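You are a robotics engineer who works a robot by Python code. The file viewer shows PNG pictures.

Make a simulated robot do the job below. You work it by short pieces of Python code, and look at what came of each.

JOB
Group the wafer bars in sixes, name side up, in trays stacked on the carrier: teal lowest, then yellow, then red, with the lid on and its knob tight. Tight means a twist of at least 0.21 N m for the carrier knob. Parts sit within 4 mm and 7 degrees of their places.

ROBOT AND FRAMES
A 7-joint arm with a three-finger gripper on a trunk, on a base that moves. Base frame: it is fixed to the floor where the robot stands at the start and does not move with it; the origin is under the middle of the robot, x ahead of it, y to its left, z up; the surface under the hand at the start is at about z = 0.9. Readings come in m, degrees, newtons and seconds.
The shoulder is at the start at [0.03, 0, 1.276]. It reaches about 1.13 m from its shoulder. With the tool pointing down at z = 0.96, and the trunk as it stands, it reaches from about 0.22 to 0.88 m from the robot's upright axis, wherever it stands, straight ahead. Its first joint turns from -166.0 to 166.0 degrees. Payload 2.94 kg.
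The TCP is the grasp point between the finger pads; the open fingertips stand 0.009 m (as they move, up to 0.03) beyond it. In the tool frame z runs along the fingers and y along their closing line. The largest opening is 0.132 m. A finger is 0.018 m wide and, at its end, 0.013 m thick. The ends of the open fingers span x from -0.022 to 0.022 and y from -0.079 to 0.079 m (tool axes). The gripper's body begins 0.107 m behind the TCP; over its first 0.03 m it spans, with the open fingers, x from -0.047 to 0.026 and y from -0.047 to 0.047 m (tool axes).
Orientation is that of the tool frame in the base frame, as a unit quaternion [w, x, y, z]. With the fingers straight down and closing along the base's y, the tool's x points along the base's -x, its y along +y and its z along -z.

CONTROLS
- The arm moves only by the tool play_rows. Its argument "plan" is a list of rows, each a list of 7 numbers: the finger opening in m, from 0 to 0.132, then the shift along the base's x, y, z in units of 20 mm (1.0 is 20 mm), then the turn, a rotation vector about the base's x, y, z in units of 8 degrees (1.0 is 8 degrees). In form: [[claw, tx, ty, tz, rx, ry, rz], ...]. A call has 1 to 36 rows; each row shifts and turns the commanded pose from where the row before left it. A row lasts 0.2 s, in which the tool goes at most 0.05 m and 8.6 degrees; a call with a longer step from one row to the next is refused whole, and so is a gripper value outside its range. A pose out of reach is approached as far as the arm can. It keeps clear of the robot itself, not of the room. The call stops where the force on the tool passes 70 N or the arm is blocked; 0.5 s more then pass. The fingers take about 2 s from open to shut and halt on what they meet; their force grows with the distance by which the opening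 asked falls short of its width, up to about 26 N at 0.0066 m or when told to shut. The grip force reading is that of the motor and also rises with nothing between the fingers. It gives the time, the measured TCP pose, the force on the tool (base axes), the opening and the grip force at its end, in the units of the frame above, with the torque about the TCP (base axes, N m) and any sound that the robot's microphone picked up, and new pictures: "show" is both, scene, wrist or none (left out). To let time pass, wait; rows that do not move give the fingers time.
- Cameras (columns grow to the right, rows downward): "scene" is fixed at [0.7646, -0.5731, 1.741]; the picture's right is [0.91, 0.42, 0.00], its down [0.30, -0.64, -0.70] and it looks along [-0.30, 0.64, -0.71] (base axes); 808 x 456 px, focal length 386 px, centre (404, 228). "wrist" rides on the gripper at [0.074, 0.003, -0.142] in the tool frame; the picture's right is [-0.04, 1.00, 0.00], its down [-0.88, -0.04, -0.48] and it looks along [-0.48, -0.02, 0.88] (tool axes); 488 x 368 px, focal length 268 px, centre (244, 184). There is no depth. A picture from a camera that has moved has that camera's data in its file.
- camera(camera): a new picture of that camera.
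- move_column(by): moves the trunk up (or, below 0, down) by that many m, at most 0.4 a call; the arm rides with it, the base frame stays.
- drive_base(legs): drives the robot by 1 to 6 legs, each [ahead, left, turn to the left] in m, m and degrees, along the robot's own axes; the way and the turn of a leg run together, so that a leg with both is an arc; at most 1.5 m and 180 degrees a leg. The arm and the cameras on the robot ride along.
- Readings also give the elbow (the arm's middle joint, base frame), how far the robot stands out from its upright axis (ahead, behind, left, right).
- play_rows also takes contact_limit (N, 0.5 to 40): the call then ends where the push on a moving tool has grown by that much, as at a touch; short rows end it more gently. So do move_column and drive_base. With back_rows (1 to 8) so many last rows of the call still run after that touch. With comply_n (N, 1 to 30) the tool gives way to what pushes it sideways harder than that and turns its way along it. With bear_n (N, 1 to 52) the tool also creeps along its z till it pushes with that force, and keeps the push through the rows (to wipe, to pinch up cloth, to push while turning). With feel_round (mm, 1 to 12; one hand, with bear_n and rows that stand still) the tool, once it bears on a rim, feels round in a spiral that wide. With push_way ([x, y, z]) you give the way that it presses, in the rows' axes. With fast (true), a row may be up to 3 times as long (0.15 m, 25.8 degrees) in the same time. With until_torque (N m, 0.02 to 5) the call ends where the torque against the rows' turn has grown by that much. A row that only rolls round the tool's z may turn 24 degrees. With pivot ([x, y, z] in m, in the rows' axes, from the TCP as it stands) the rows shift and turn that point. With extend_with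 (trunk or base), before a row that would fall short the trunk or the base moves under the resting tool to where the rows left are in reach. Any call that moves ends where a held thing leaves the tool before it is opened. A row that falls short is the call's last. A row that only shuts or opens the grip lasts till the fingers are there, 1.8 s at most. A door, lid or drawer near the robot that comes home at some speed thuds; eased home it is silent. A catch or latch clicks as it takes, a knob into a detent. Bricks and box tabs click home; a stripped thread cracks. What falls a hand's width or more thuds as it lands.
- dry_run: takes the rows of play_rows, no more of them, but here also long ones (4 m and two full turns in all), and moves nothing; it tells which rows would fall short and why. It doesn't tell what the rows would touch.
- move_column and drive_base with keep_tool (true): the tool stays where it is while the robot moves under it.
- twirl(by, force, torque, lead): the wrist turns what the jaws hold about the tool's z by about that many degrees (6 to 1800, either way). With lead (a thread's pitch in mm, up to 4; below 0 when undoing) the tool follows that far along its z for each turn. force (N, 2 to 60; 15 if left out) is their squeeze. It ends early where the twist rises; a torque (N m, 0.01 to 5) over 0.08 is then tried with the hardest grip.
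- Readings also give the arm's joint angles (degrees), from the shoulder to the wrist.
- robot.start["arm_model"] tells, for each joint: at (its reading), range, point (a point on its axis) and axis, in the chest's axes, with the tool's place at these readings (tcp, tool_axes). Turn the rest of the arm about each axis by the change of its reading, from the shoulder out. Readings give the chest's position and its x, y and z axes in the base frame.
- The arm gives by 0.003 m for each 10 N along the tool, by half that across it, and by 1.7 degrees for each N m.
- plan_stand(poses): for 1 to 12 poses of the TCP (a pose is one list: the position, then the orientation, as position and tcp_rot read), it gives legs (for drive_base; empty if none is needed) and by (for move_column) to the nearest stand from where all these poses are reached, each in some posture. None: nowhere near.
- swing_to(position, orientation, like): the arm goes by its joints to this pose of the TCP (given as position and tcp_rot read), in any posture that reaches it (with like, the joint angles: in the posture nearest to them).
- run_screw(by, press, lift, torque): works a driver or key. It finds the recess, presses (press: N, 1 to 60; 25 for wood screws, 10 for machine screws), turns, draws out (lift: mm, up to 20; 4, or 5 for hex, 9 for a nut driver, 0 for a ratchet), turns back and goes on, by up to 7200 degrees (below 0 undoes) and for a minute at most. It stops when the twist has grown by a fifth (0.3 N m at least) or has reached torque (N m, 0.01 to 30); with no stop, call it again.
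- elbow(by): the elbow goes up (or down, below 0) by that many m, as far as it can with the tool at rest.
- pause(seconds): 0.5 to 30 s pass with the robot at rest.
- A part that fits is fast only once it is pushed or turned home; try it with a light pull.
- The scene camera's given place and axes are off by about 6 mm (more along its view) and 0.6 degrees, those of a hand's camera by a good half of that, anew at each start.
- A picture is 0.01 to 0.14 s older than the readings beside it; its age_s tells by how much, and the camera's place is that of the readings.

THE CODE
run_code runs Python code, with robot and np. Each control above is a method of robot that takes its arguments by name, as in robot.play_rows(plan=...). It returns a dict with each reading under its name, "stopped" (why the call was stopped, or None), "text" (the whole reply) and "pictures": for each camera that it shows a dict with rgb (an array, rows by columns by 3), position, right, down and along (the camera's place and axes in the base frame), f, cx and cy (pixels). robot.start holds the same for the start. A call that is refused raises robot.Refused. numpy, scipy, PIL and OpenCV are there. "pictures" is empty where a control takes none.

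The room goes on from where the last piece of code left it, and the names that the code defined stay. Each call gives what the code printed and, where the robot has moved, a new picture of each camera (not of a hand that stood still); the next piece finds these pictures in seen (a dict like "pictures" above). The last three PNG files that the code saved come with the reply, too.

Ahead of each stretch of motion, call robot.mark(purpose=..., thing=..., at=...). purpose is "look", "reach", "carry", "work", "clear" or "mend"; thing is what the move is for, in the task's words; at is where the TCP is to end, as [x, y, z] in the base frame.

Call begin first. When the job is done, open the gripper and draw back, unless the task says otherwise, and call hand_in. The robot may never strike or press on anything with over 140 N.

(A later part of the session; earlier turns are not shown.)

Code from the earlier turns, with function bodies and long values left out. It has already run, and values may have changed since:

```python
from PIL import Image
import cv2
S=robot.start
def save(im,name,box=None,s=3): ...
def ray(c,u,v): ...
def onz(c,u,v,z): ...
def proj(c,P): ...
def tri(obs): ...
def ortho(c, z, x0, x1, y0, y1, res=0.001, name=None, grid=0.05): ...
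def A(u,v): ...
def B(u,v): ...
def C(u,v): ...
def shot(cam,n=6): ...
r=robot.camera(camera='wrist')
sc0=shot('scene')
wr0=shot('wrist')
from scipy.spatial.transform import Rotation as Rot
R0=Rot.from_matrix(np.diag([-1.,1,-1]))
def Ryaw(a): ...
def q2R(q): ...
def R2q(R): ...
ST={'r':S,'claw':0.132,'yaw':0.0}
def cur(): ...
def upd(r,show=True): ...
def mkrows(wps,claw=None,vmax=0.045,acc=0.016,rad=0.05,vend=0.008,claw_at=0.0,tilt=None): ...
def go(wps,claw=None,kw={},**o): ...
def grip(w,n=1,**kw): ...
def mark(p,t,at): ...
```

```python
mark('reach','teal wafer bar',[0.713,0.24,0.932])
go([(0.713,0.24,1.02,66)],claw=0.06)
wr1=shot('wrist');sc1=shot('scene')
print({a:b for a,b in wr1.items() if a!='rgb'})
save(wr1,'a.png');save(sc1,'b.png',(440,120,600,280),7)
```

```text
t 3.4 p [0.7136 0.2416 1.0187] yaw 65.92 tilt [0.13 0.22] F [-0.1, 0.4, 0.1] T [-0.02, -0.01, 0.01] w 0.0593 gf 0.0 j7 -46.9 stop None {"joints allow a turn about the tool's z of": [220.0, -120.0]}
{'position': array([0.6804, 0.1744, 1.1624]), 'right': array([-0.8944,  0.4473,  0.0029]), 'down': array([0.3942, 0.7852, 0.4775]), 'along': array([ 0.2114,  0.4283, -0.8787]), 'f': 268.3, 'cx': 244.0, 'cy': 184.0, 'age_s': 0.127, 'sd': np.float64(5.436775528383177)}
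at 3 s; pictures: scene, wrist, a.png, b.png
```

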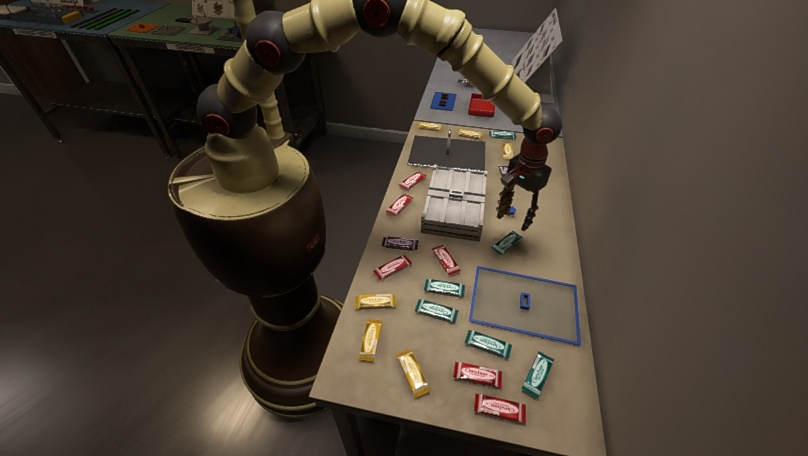

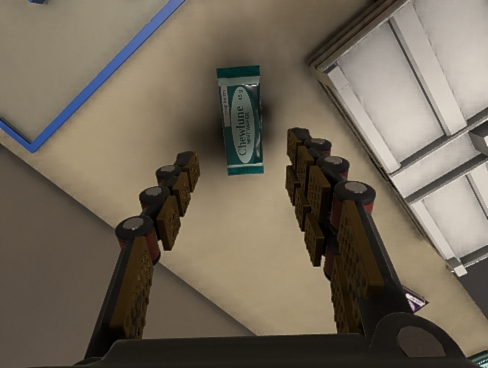

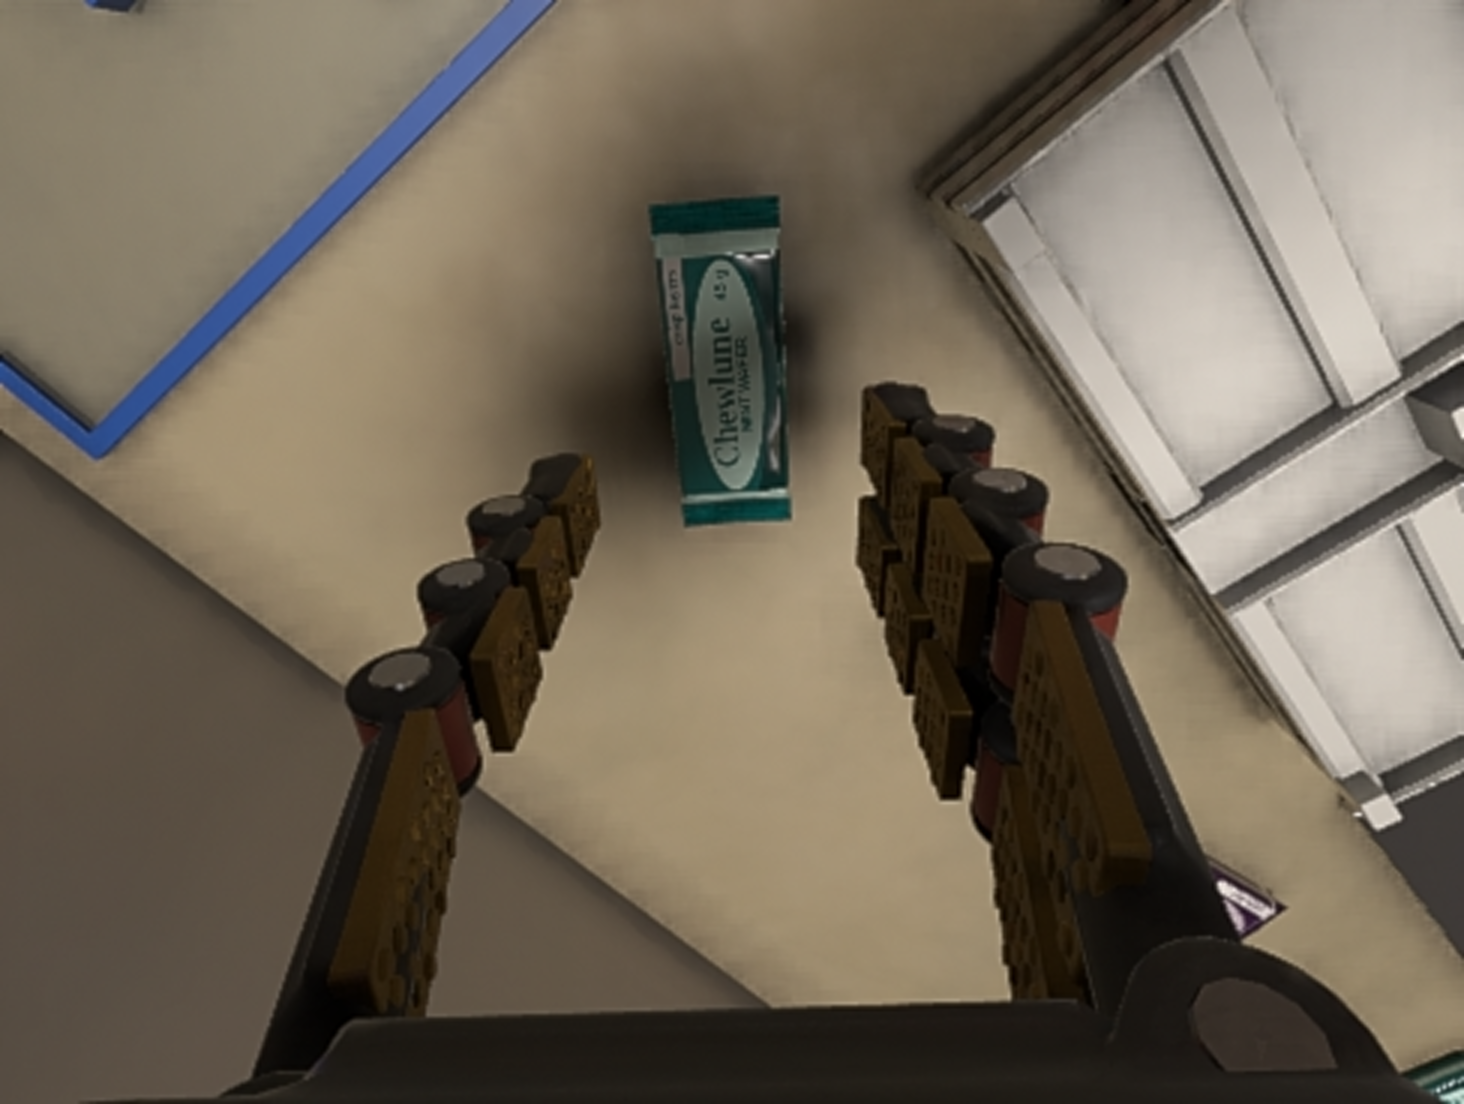

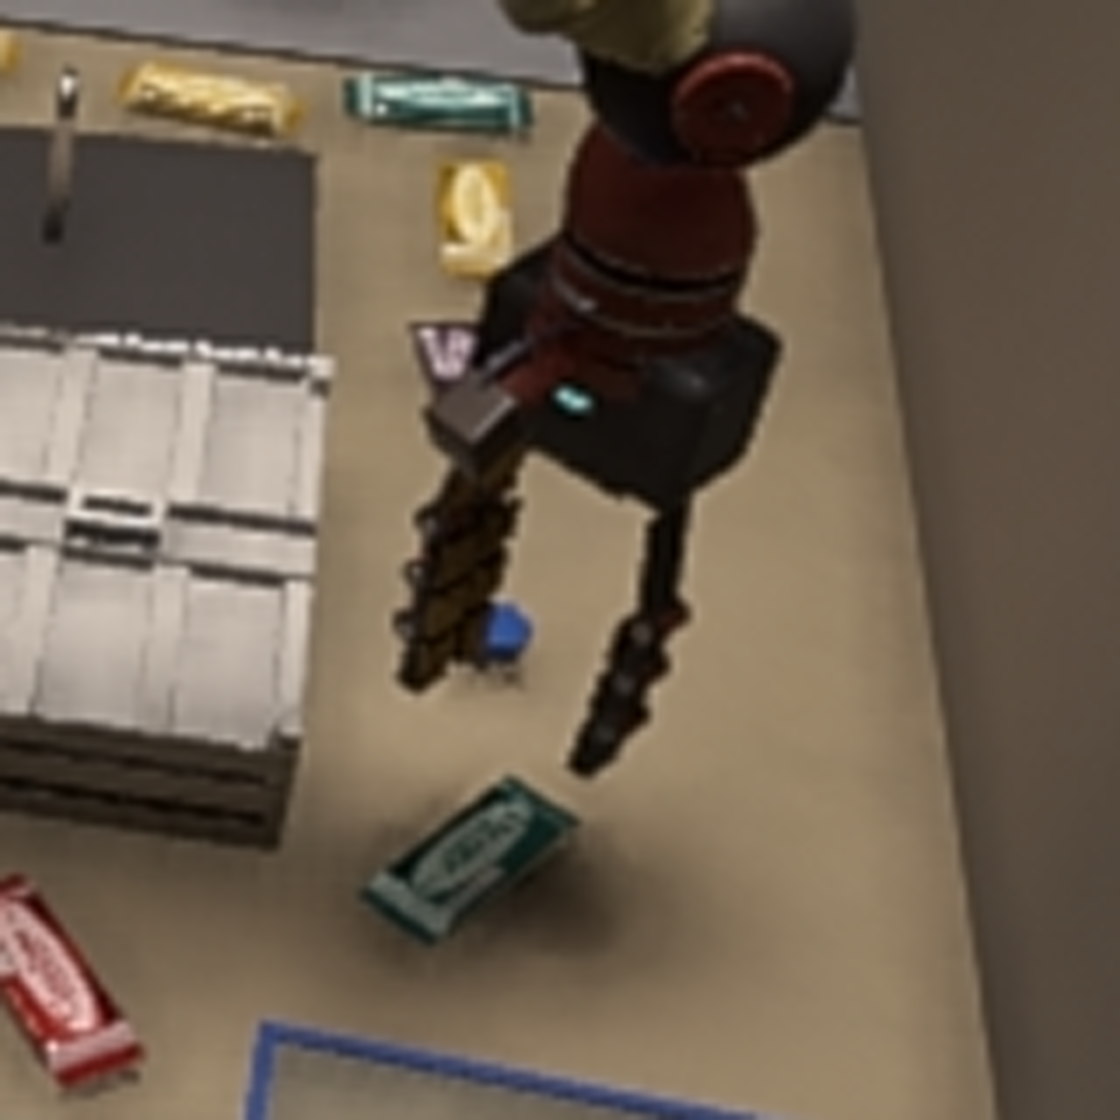

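```python
wr0['tp']=np.array(S['position']);wr0['tR']=q2R(S['tcp_rot'])
wr1['tp']=cur()[0];wr1['tR']=cur()[2]
def toolcam(c):
    Ri=c['tR'].inv();d=dict(c);d['position']=Ri.apply(c['position']-c['tp'])
    for k in('right','down','along'):d[k]=Ri.apply(c[k])
    return d
for c in (wr0,wr1):
    t=toolcam(c);print(t['position'],t['right'],t['down'],t['along'])
def ony(c,u,v,y):
    p,d=ray(c,u,v); return p+d*(y-p[1])/d[1]
t=toolcam(wr1)
for u,v,s in[(594,458,-1),(601,520,-1),(863,388,1),(862,456,1),(859,499,1),(856,558,1)]:print(ony(t,u/3,v/3,s*0.0297))
t=toolcam(wr0)
for u,v,s in[(397,503,-1),(416,572,-1),(1068,411,1),(1057,490,1),(1047,533,1),(1038,598,1)]:print(ony(t,u/3,v/3,s*0.066))
def W1(u,v):return (wr1,u/3,v/3)
for o in [[W1(648,206),C(688,636)],[W1(779,195),C(707,594)],[W1(791,519),C(837,634)],[W1(684,527),C(818,674)],[W1(98,459),C(687,833)]]:print(tri(o))
save(wr0,'a.png',(200,160,340,240),10);save(wr1,'b.png',(170,50,320,200),8)
```

```text
[ 0.075   0.0042 -0.1415] [-0.0405  0.9992 -0.0015] [-0.8784 -0.0363 -0.4765] [-0.4761 -0.0181  0.8792]
[ 0.0748  0.0035 -0.1437] [-0.0434  0.9991  0.0016] [-0.8779 -0.0374 -0.4772] [-0.4768 -0.0221  0.8788]
[ 0.0103 -0.0297  0.0205]
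[-0.004  -0.0297  0.019 ]
[0.0209 0.0297 0.0288]
[0.0058 0.0297 0.0268]
[-0.006   0.0297  0.029 ]
[-0.0227  0.0297  0.0305]
[ 0.009  -0.066   0.0062]
[-0.0072 -0.066   0.0066]
[0.0233 0.066  0.0053]
[0.0073 0.066  0.0043]
[-0.003   0.066   0.0057]
[-0.0181  0.066   0.0049]
(array([0.7124, 0.1845, 0.9054]), [0.000343289056055268, 0.00034328905605528133])
(array([0.6768, 0.1998, 0.9051]), [0.0004019031616134112, 0.0004019031616133195])
(array([0.7165, 0.2953, 0.9056]), [0.0018366069735479141, 0.0018366069735479527])
(array([0.7519, 0.2813, 0.9059]), [0.00150747727211913, 0.0015074772721191407])
(array([0.9271, 0.1692, 0.8957]), [0.0014231059726422075, 0.0014231059726420613])
at 3 s; pictures: a.png, b.png
```

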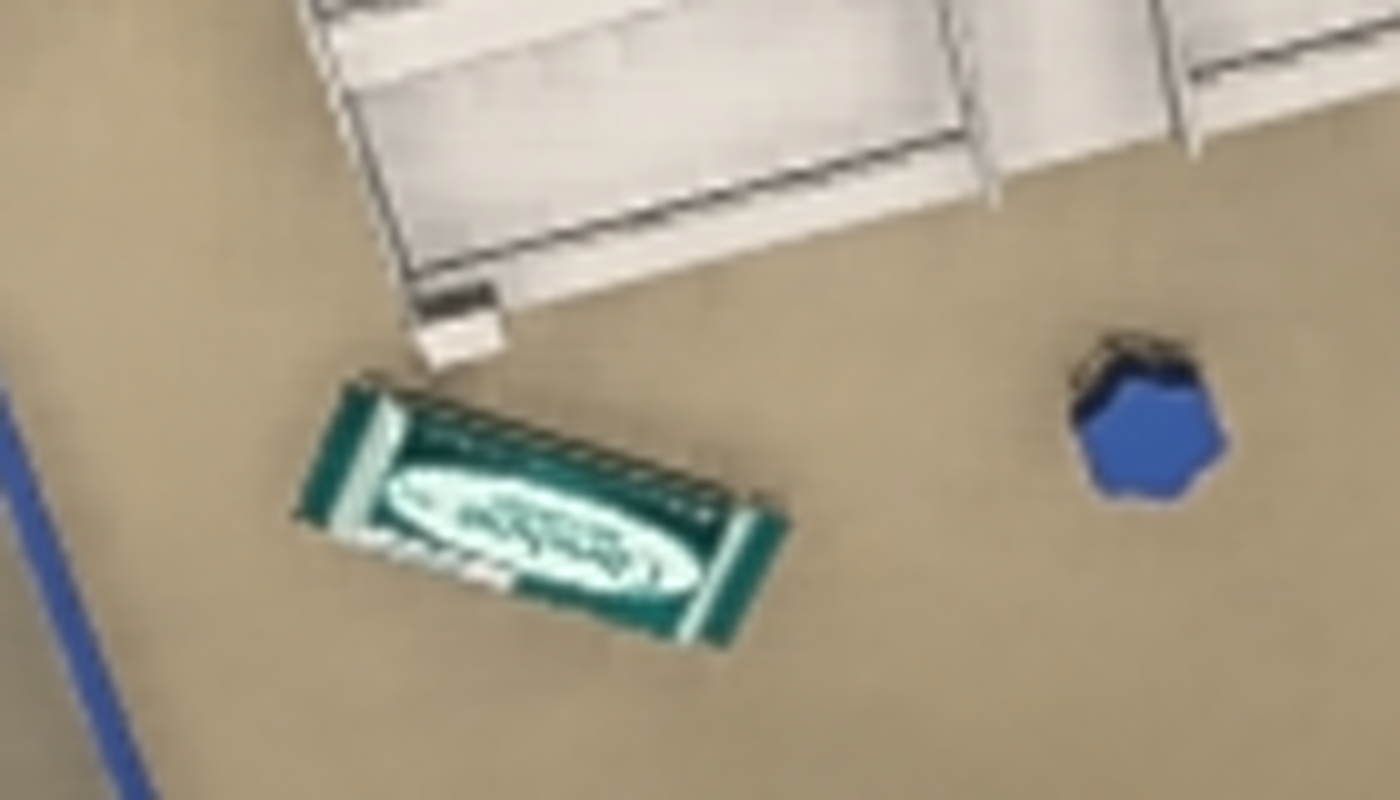

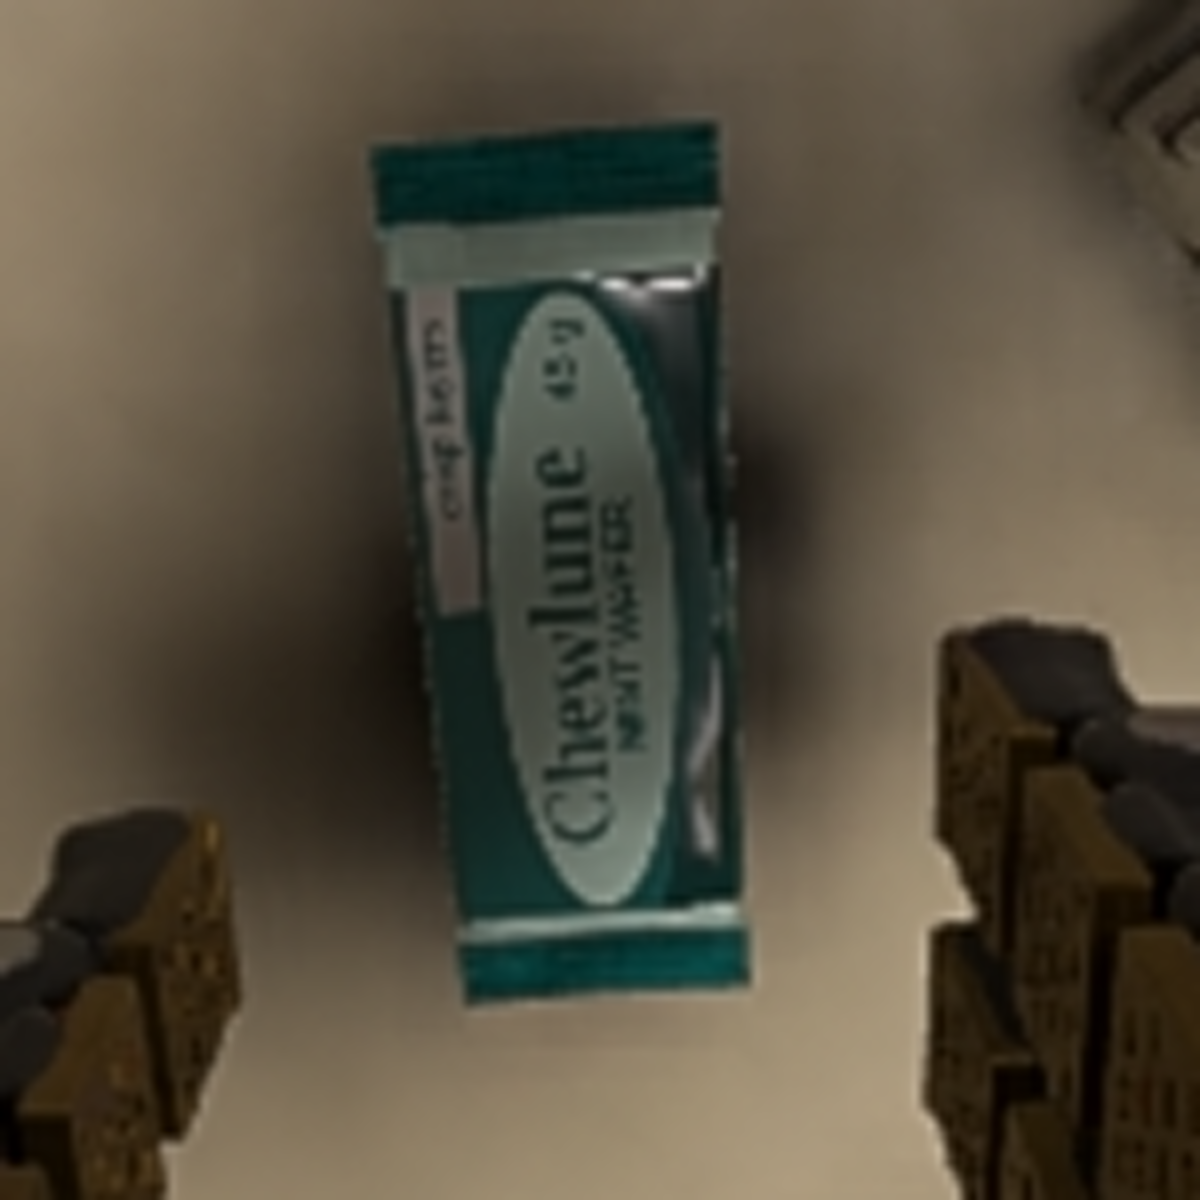

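```python
CAMP=np.array([0.074,0.003,-0.142])
LOG=[];CUM={'p':np.array([0.713,0.24,1.02]),'R':Ryaw(66)}
_pr=robot.play_rows
def play(plan,**kw):
    r=robot.play_rows(plan=plan,**kw)
    for x in plan:
        CUM['p']=CUM['p']+np.array(x[1:4])*0.02;CUM['R']=Rot.from_rotvec(np.radians(np.array(x[4:7])*8))*CUM['R']
    if r['stopped']: CUM['p']=np.array(r['position']);CUM['R']=q2R(r['tcp_rot'])
    return r
def go(wps,claw=None,kw={},**o):
    rows,y=mkrows(wps,claw,**o)
    while rows:
        r=play(rows[:36],**kw);ST['claw']=rows[:36][-1][0];ST['yaw']+=sum(x[6] for x in rows[:36])*8;rows=rows[36:]
        if r['stopped']:break
    return upd(r)
def grip(w,n=1,**kw):
    ST['claw']=w
    return upd(play([[w,0,0,0,0,0,0]]*n,**kw))
WR={0:wr0,1:wr1}
wr0['cum']=np.array(S['position']);wr1['cum']=CUM['p'].copy();wr0['r']=S;wr1['r']=ST['r'];wr0['cumR']=q2R(S['tcp_rot']);wr1['cumR']=Ryaw(66)
def wshot(n=4):
    c=shot('wrist',n);c['tp']=cur()[0];c['tR']=cur()[2];c['cum']=CUM['p'].copy();c['cumR']=CUM['R'];c['r']=ST['r']
    i=len(WR);WR[i]=c
    print('W',i,'tcp-cum',(c['tp']-c['cum'])*1e3,'cam-cum',((c['position']-c['tR'].apply(CAMP))-c['cum'])*1e3)
    return c
go([(0.714,0.24,0.933,67.5)])
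w=wshot();save(w,'a.png')
r=go([np.r_[cur()[0][:2],0.920]],vmax=0.0012,acc=0.002,vend=0.001,kw=dict(contact_limit=2.5));print(r['text'])
w=wshot();save(w,'b.png')
```

```text
t 4.9 p [0.7118 0.2401 0.9342] yaw 67.57 tilt [0.25 0.03] F [-0.4, 0.2, 0.4] T [-0.01, -0.04, 0.01] w 0.0593 gf 0.1 j7 -48.7 stop None {"joints allow a turn about the tool's z of": [220.0, -120.0]}
W 2 tcp-cum [-1.6  1.7 -0.1] cam-cum [-0.6727  1.1869 -0.7176]
t 6.6 p [0.7123 0.238  0.9296] yaw 67.57 tilt [-0.29 -0.19] F [-0.1, 0.0, 1.8] T [0.02, 0.06, 0.0] w 0.0593 gf 0.0 j7 -48.1 stop stopped in row 6: the force on the tool changed by as much as was asked; the commanded pose now lies on the row's line, as far along as the tool got {"joints allow a turn about the tool's z of": [220.0, -120.0], 'stopped in row 6': "the force on the tool changed by as much as was asked; the commanded pose now lies on the row's line, as far along as the tool got"}
time: 6.6
position: [0.7123, 0.238, 0.9296]
tcp_rot: [0.0, -0.556, 0.831, -0.003]
ft_force: [-0.1, 0.0, 1.8]
torque: [0.02, 0.06, 0.0]
grip_width: 0.0593
grip_force: 0.0
joint angles: [-19.3, 49.8, 18.0, 67.1, -0.3, 44.6, -48.1]
elbow: [0.3985, 0.1309, 1.4647]
joints allow a turn about the tool's z of: [220.0, -120.0]
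trunk travel left (down, up): [-0.339, 0.201]
robot x, y, heading: [-0.0002, -0.0005, 0.1]
stands out: [0.775, 0.27, 0.296, 0.27]
chest position: [0.0087, 0.0029, 1.274]
chest axes: [[1.0, 0.0, -0.0062], [0.0, 1.0, -0.0028], [0.0062, 0.0028, 1.0]]
stopped in row 6: the force on the tool changed by as much as was asked; the commanded pose now lies on the row's line, as far along as the tool got
W 3 tcp-cum [0. 0. 0.] cam-cum [0.4813 1.6486 0.1706]
at 7 s; pictures: scene, wrist, a.png, b.png
```

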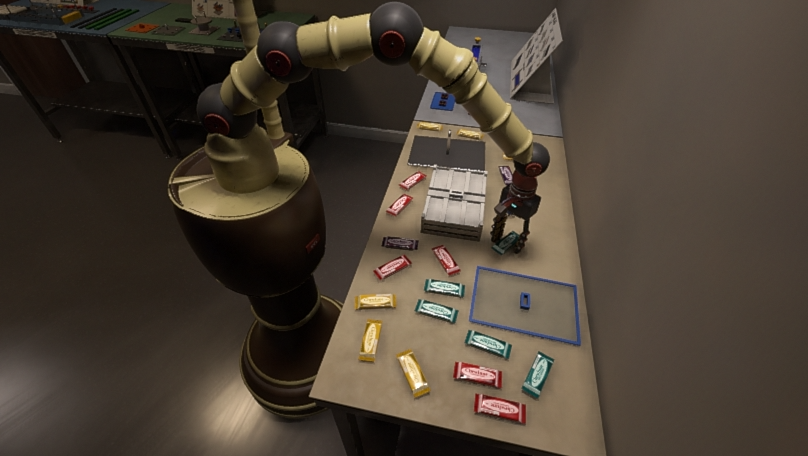

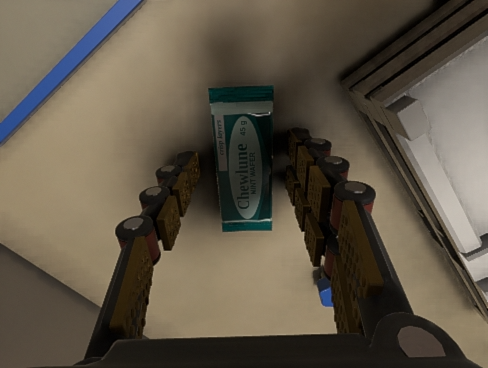

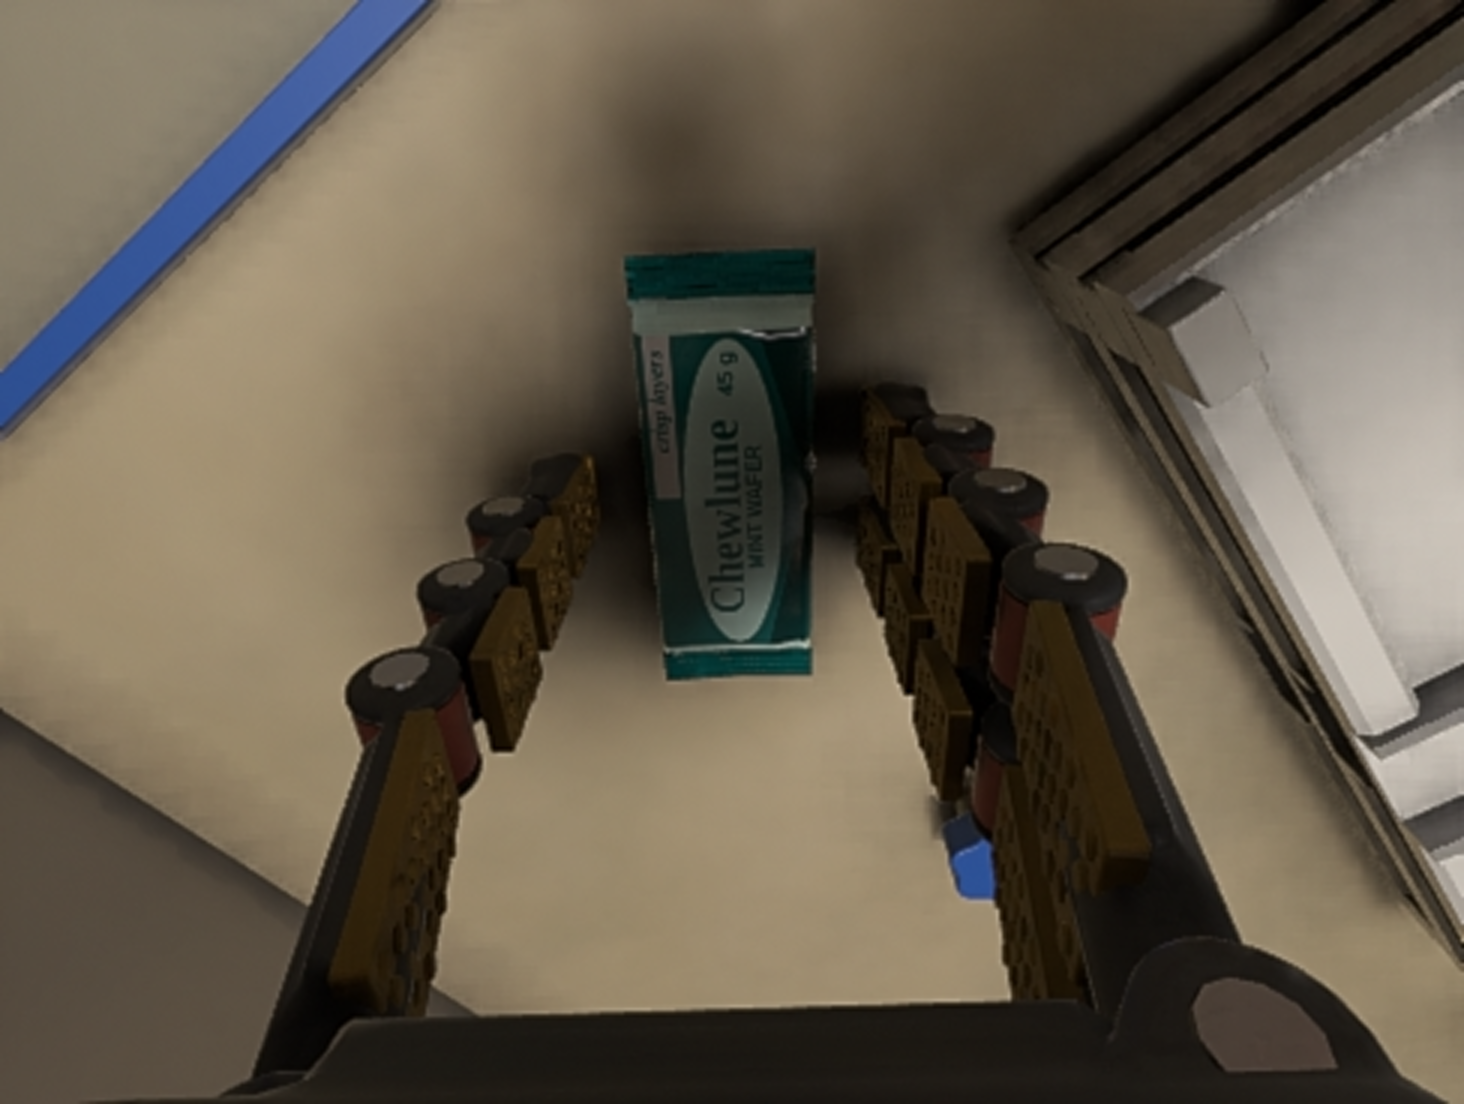

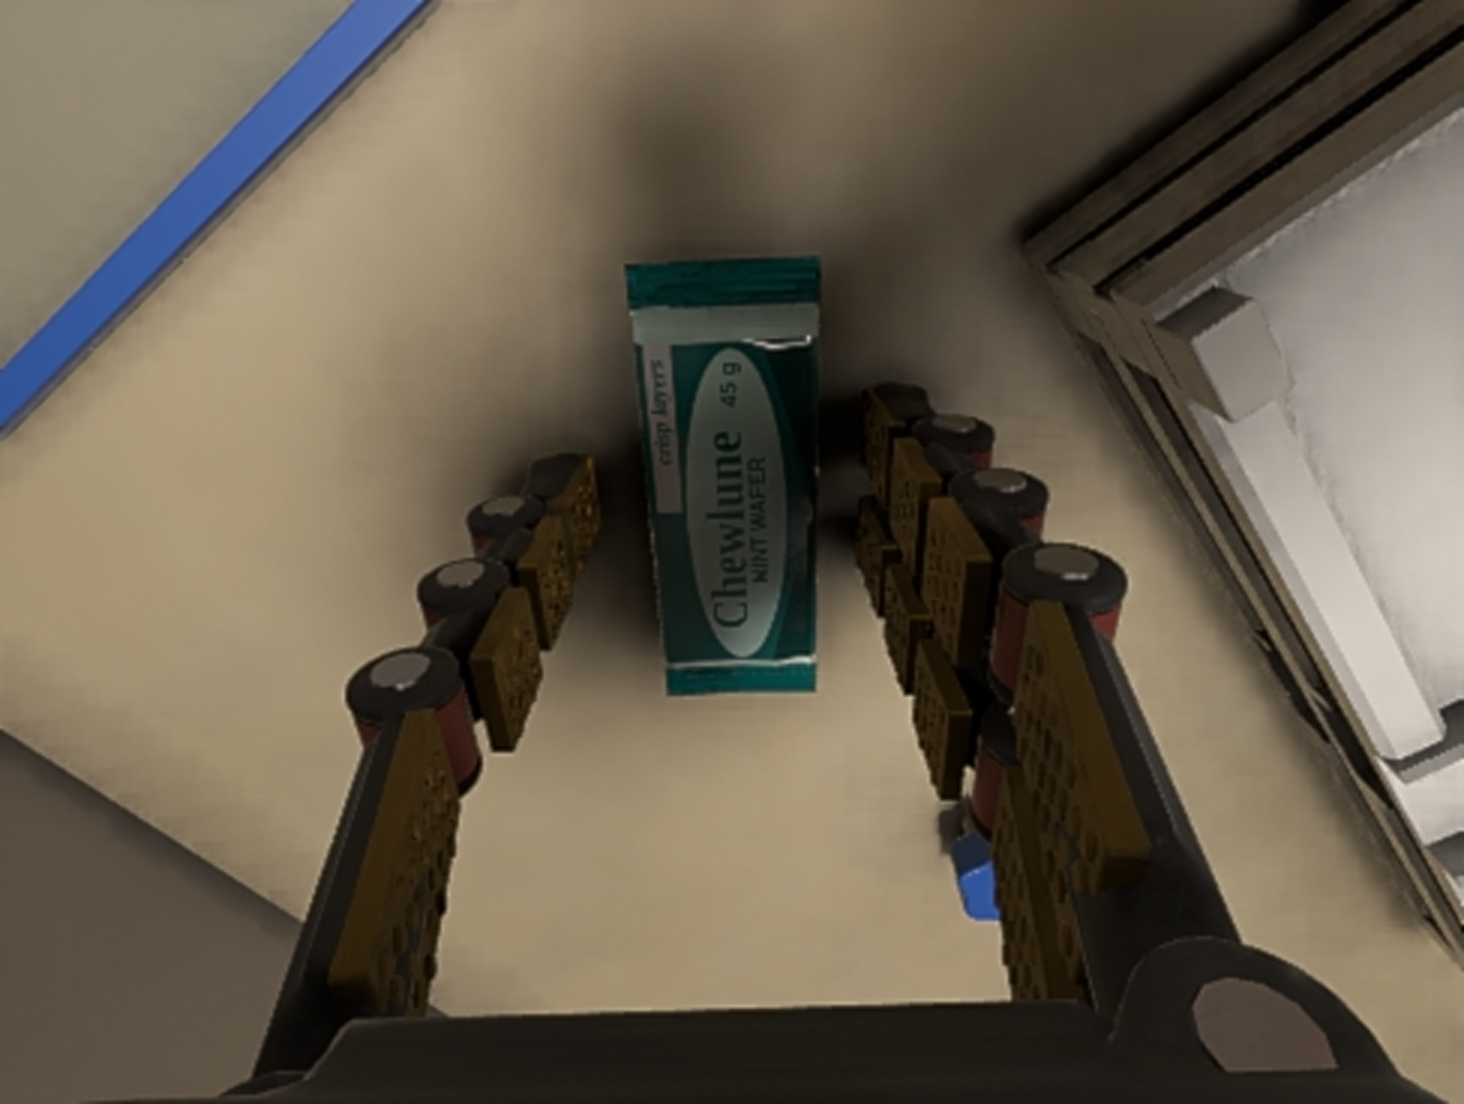

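```python
def camR(c): return Rot.from_matrix(np.array([c['right'],c['down'],c['along']]).T)
PAIRS=[(c['position'],camR(c),c['tp'],c['tR']) for c in WR.values()]
def mount():
    Rm=Rot.concatenate([tR.inv()*cR for cp,cR,tp,tR in PAIRS]).mean()
    ps=np.array([(cR*Rm.inv()).inv().apply(cp-tp) for cp,cR,tp,tR in PAIRS])
    return Rm,ps.mean(0),ps.std(0)
RM,pm,ps=mount();print(RM.as_matrix().T,pm,ps)
def toolpose(c):
    R=camR(c)*RM.inv();return c['position']-R.apply(CAMP),R
for i,c in WR.items():
    p,R=toolpose(c);print(i,p,(p-c['cum'])*1e3,np.degrees((R*c['cumR'].inv()).as_rotvec()))
save(WR[1],'a.png',(296,0,488,150),7);save(WR[1],'b.png',(360,120,488,290),7);save(WR[3],'c.png',(330,0,488,280),5)
def W(i,u,v):return (WR[i],u/3,v/3)
for o in [[W(1,648,206),W(3,624,264),C(688,636)],[W(1,779,195),W(3,821,256),C(707,594)],[W(1,791,519),W(3,817,691),C(837,634)],[W(1,684,527),W(3,667,696),C(818,674)],
 [W(1,720,259),W(3,729,347),(wr0,238.5,208.7)],[W(1,737,490),W(3,741,657),(wr0,270.3,217.5)],
 [W(1,982,222),W(3,1190,337),(wr0,243.3,197.0)],[W(1,1012,195),W(3,1256,298),(wr0,241.5,192.8)],[W(1,1015,270),W(3,1233,423),(wr0,250.8,194.7)],[W(1,1048,250),W(3,1290,385),(wr0,249.2,190.8)]]:print(tri(o))
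```

```text
[[-0.0418  0.9991 -0.0002]
 [-0.8784 -0.0368 -0.4765]
 [-0.4761 -0.0197  0.8792]] [ 0.0741  0.0032 -0.1422] [0.0012 0.0009 0.001 ]
0 [0.4517 0.228  1.2558] [-0.9844  1.4327 -0.5442] [ 0.0697 -0.0008  0.0712]
1 [0.7132 0.241  1.0205] [0.1824 0.9993 0.4886] [ 0.1285  0.1057 -0.1768]
2 [0.7127 0.2392 0.9334] [-0.708   0.8035 -0.9083] [0.2173 0.2582 0.0156]
3 [0.7127 0.24   0.9299] [0.3615 1.9728 0.2962] [ 0.1313  0.0497 -0.003 ]
(array([0.7117, 0.1853, 0.9069]), [0.0007841922784716369, 0.001594543878821844, 0.0010942558392596276])
(array([0.6763, 0.2004, 0.9066]), [0.0012169795211947356, 0.0013052632416963154, 0.00026068403379710673])
(array([0.7152, 0.2951, 0.9097]), [0.00164147322256247, 0.0021314989143892023, 0.002946383368370023])
(array([0.7502, 0.281 , 0.9099]), [0.0014493649296956237, 0.001739265988536643, 0.002427911307792233])
(array([0.6988, 0.2066, 0.9153]), [0.0007741389230937637, 0.001658726741113867, 0.0014626101432109028])
(array([0.7269, 0.2752, 0.9141]), [0.0010712592214772731, 0.0017661913928163004, 0.002128936234868392])
(array([0.6385, 0.2193, 0.9671]), [0.0005069255093941761, 0.0011058974431228925, 0.0009727048903283099])
(array([0.6301, 0.2171, 0.9666]), [0.0009925153021927097, 0.0019609759342317304, 0.0018624798392607288])
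(array([0.6347, 0.2334, 0.9663]), [0.0008316950396860351, 0.0016141489464238925, 0.0010666181206319472])
(array([0.6266, 0.2316, 0.966 ]), [0.0004404865711100782, 0.001468121431662558, 0.0018532652158499074])
at 7 s; pictures: a.png, b.png, c.png
```

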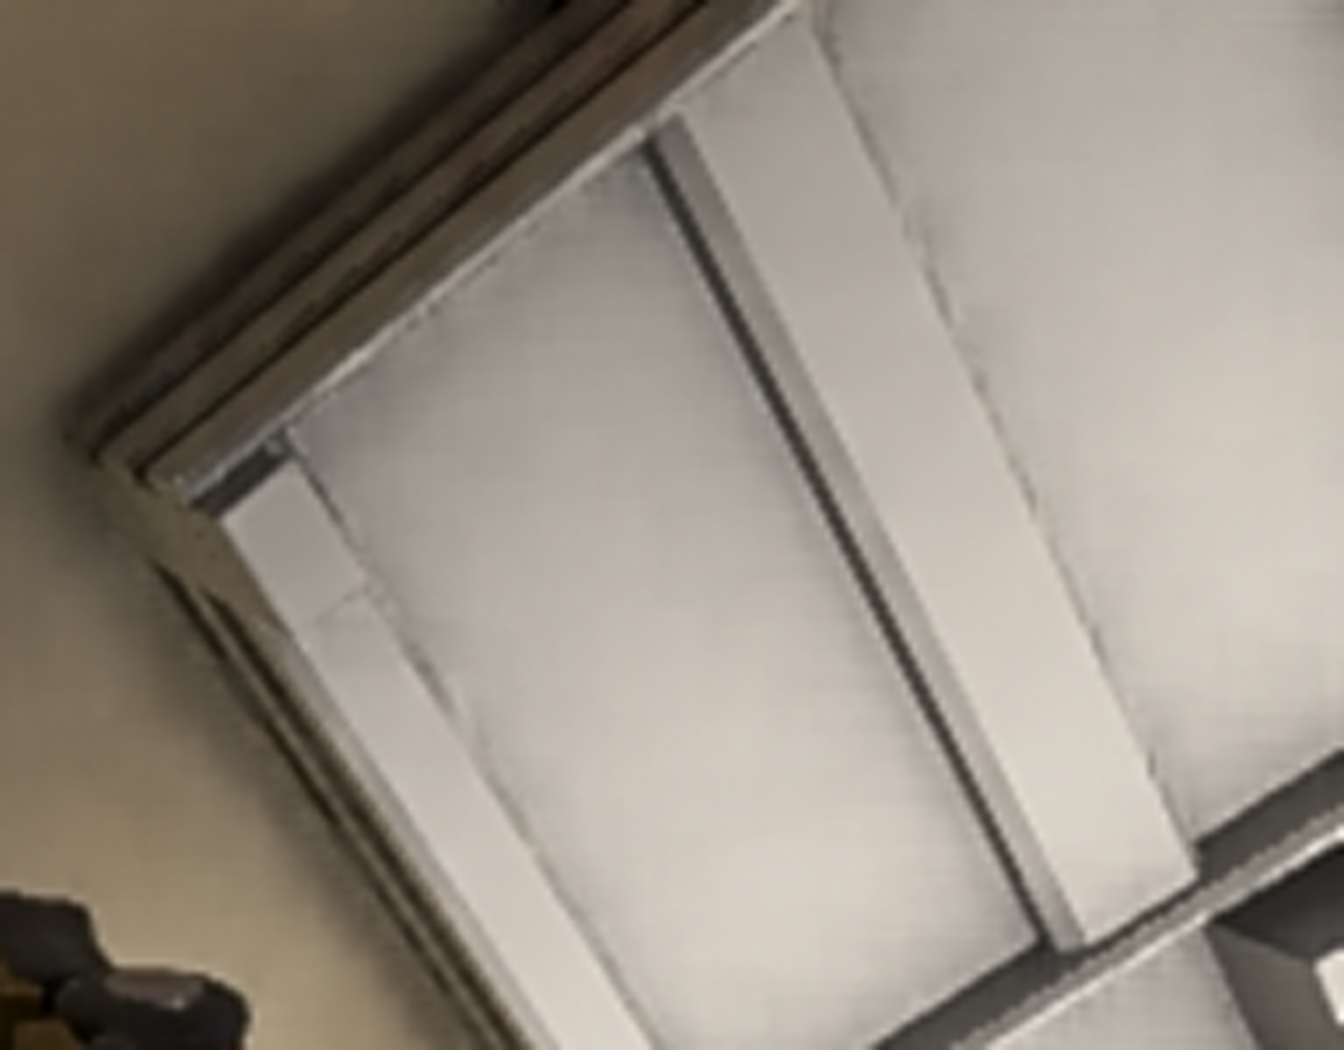

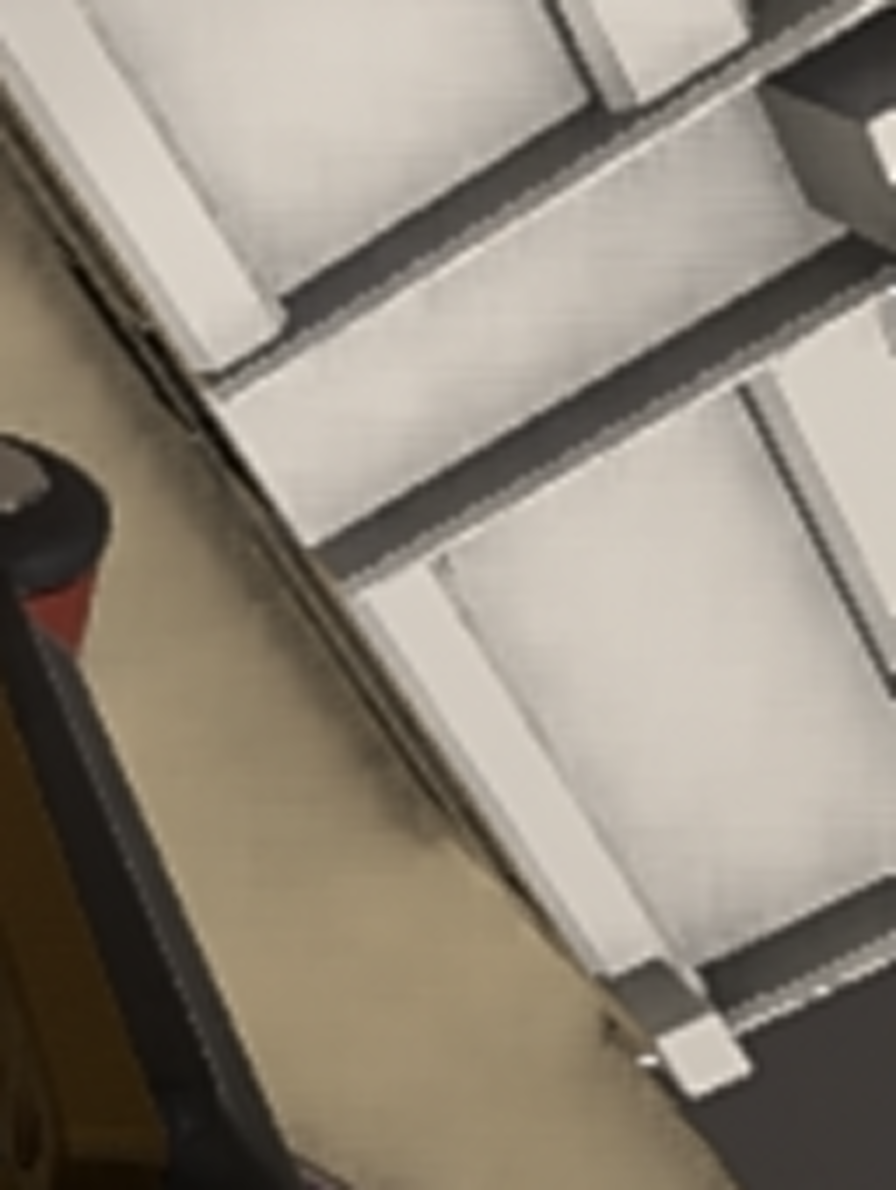

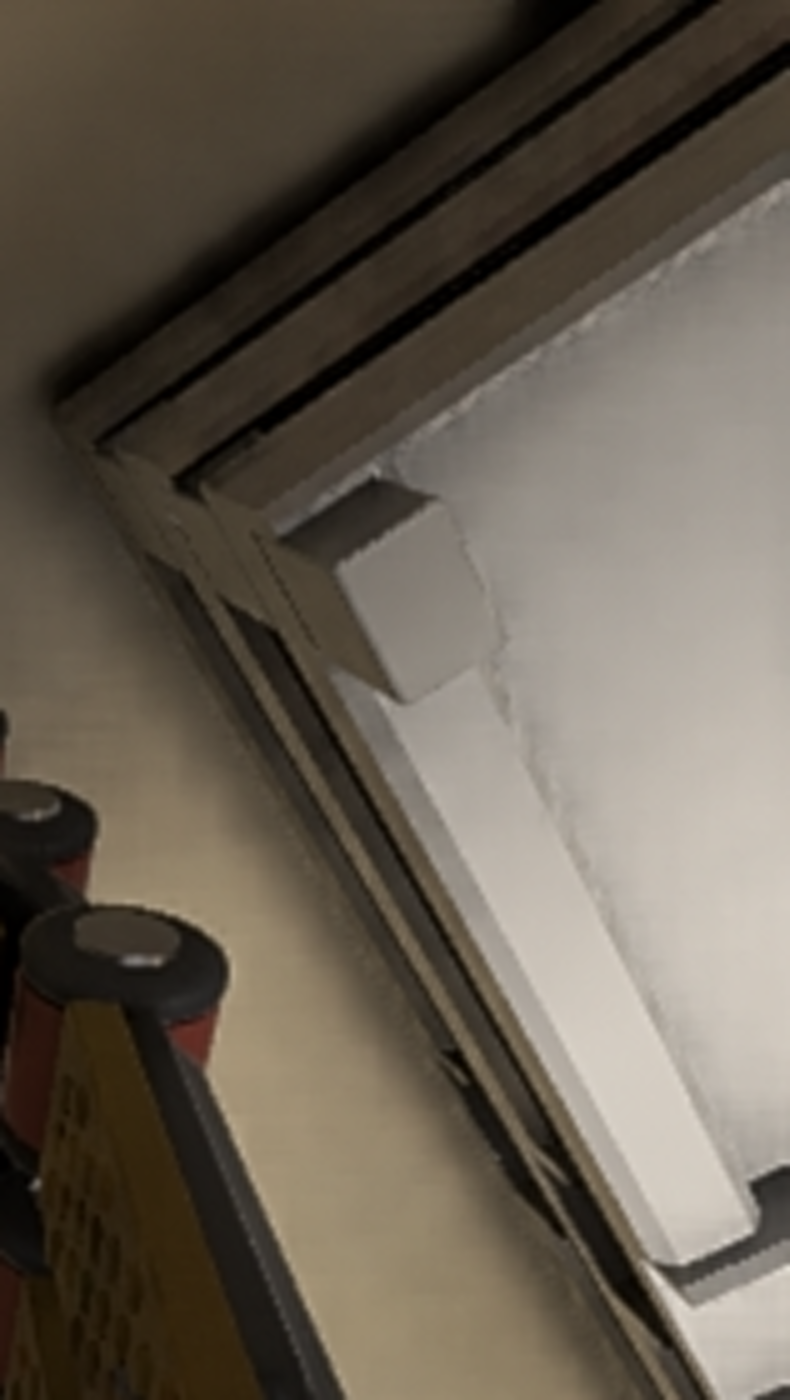

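```python
def upd(r,show=True):
    ST['r']=r;c=robot.camera(camera='wrist')['pictures']['wrist'];ST['c']=c
    PAIRS.append((c['position'],camR(c),np.array(r['position']),q2R(r['tcp_rot'])))
    p,y,R=cur();ST['yaw']=y
    if show: print('t',r['time'],'p',p,'yaw %.2f'%y,'tilt',np.degrees((R*Ryaw(y).inv()).as_rotvec())[:2].round(2),'F',r['ft_force'],'T',r['torque'],'w',r['grip_width'],'gf',r['grip_force'],'j7',r['joint angles'][6],'stop',r['stopped'],{k:v for k,v in r.items() if k not in S and not k.startswith(('joints allow','stopped'))})
    return r
def cur():
    p,R=toolpose(ST['c']);M=(R*R0.inv()).as_matrix();y=np.degrees(np.arctan2(M[1,0]-M[0,1],M[0,0]+M[1,1]))
    y+=360*np.round((ST['yaw']-y)/360)
    return p,y,R
def wshot(n=4):
    c=shot('wrist',n);c['r']=ST['r'];c['i']=len(WR);WR[len(WR)]=c;print('W',c['i']);return c
upd(ST['r'])
go([(0.7135,0.2403,0.9365,67.6)],claw=0.05)
grip(0.034,2)
w=wshot();save(w,'a.png',(170,60,320,260),6)
```

```text
t 6.6 p [0.7127 0.24   0.9299] yaw 67.57 tilt [-0.15 -0.14] F [-0.1, 0.0, 1.8] T [0.02, 0.06, 0.0] w 0.0593 gf 0.0 j7 -48.1 stop stopped in row 6: the force on the tool changed by as much as was asked; the commanded pose now lies on the row's line, as far along as the tool got {}
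t 7.7 p [0.7131 0.2372 0.9365] yaw 67.65 tilt [-0.35 -0.08] F [0.4, 0.8, -0.3] T [-0.01, 0.02, -0.02] w 0.0505 gf 0.1 j7 -48.1 stop None {}
t 9.1 p [0.7145 0.2376 0.9369] yaw 67.48 tilt [-0.   0.3] F [0.2, 0.1, 0.8] T [-0.01, -0.04, 0.01] w 0.0369 gf 9.7 j7 -48.7 stop None {'mean force': [0.16, 0.11, 0.22]}
W 4
at 9 s; pictures: scene, wrist, a.png
```

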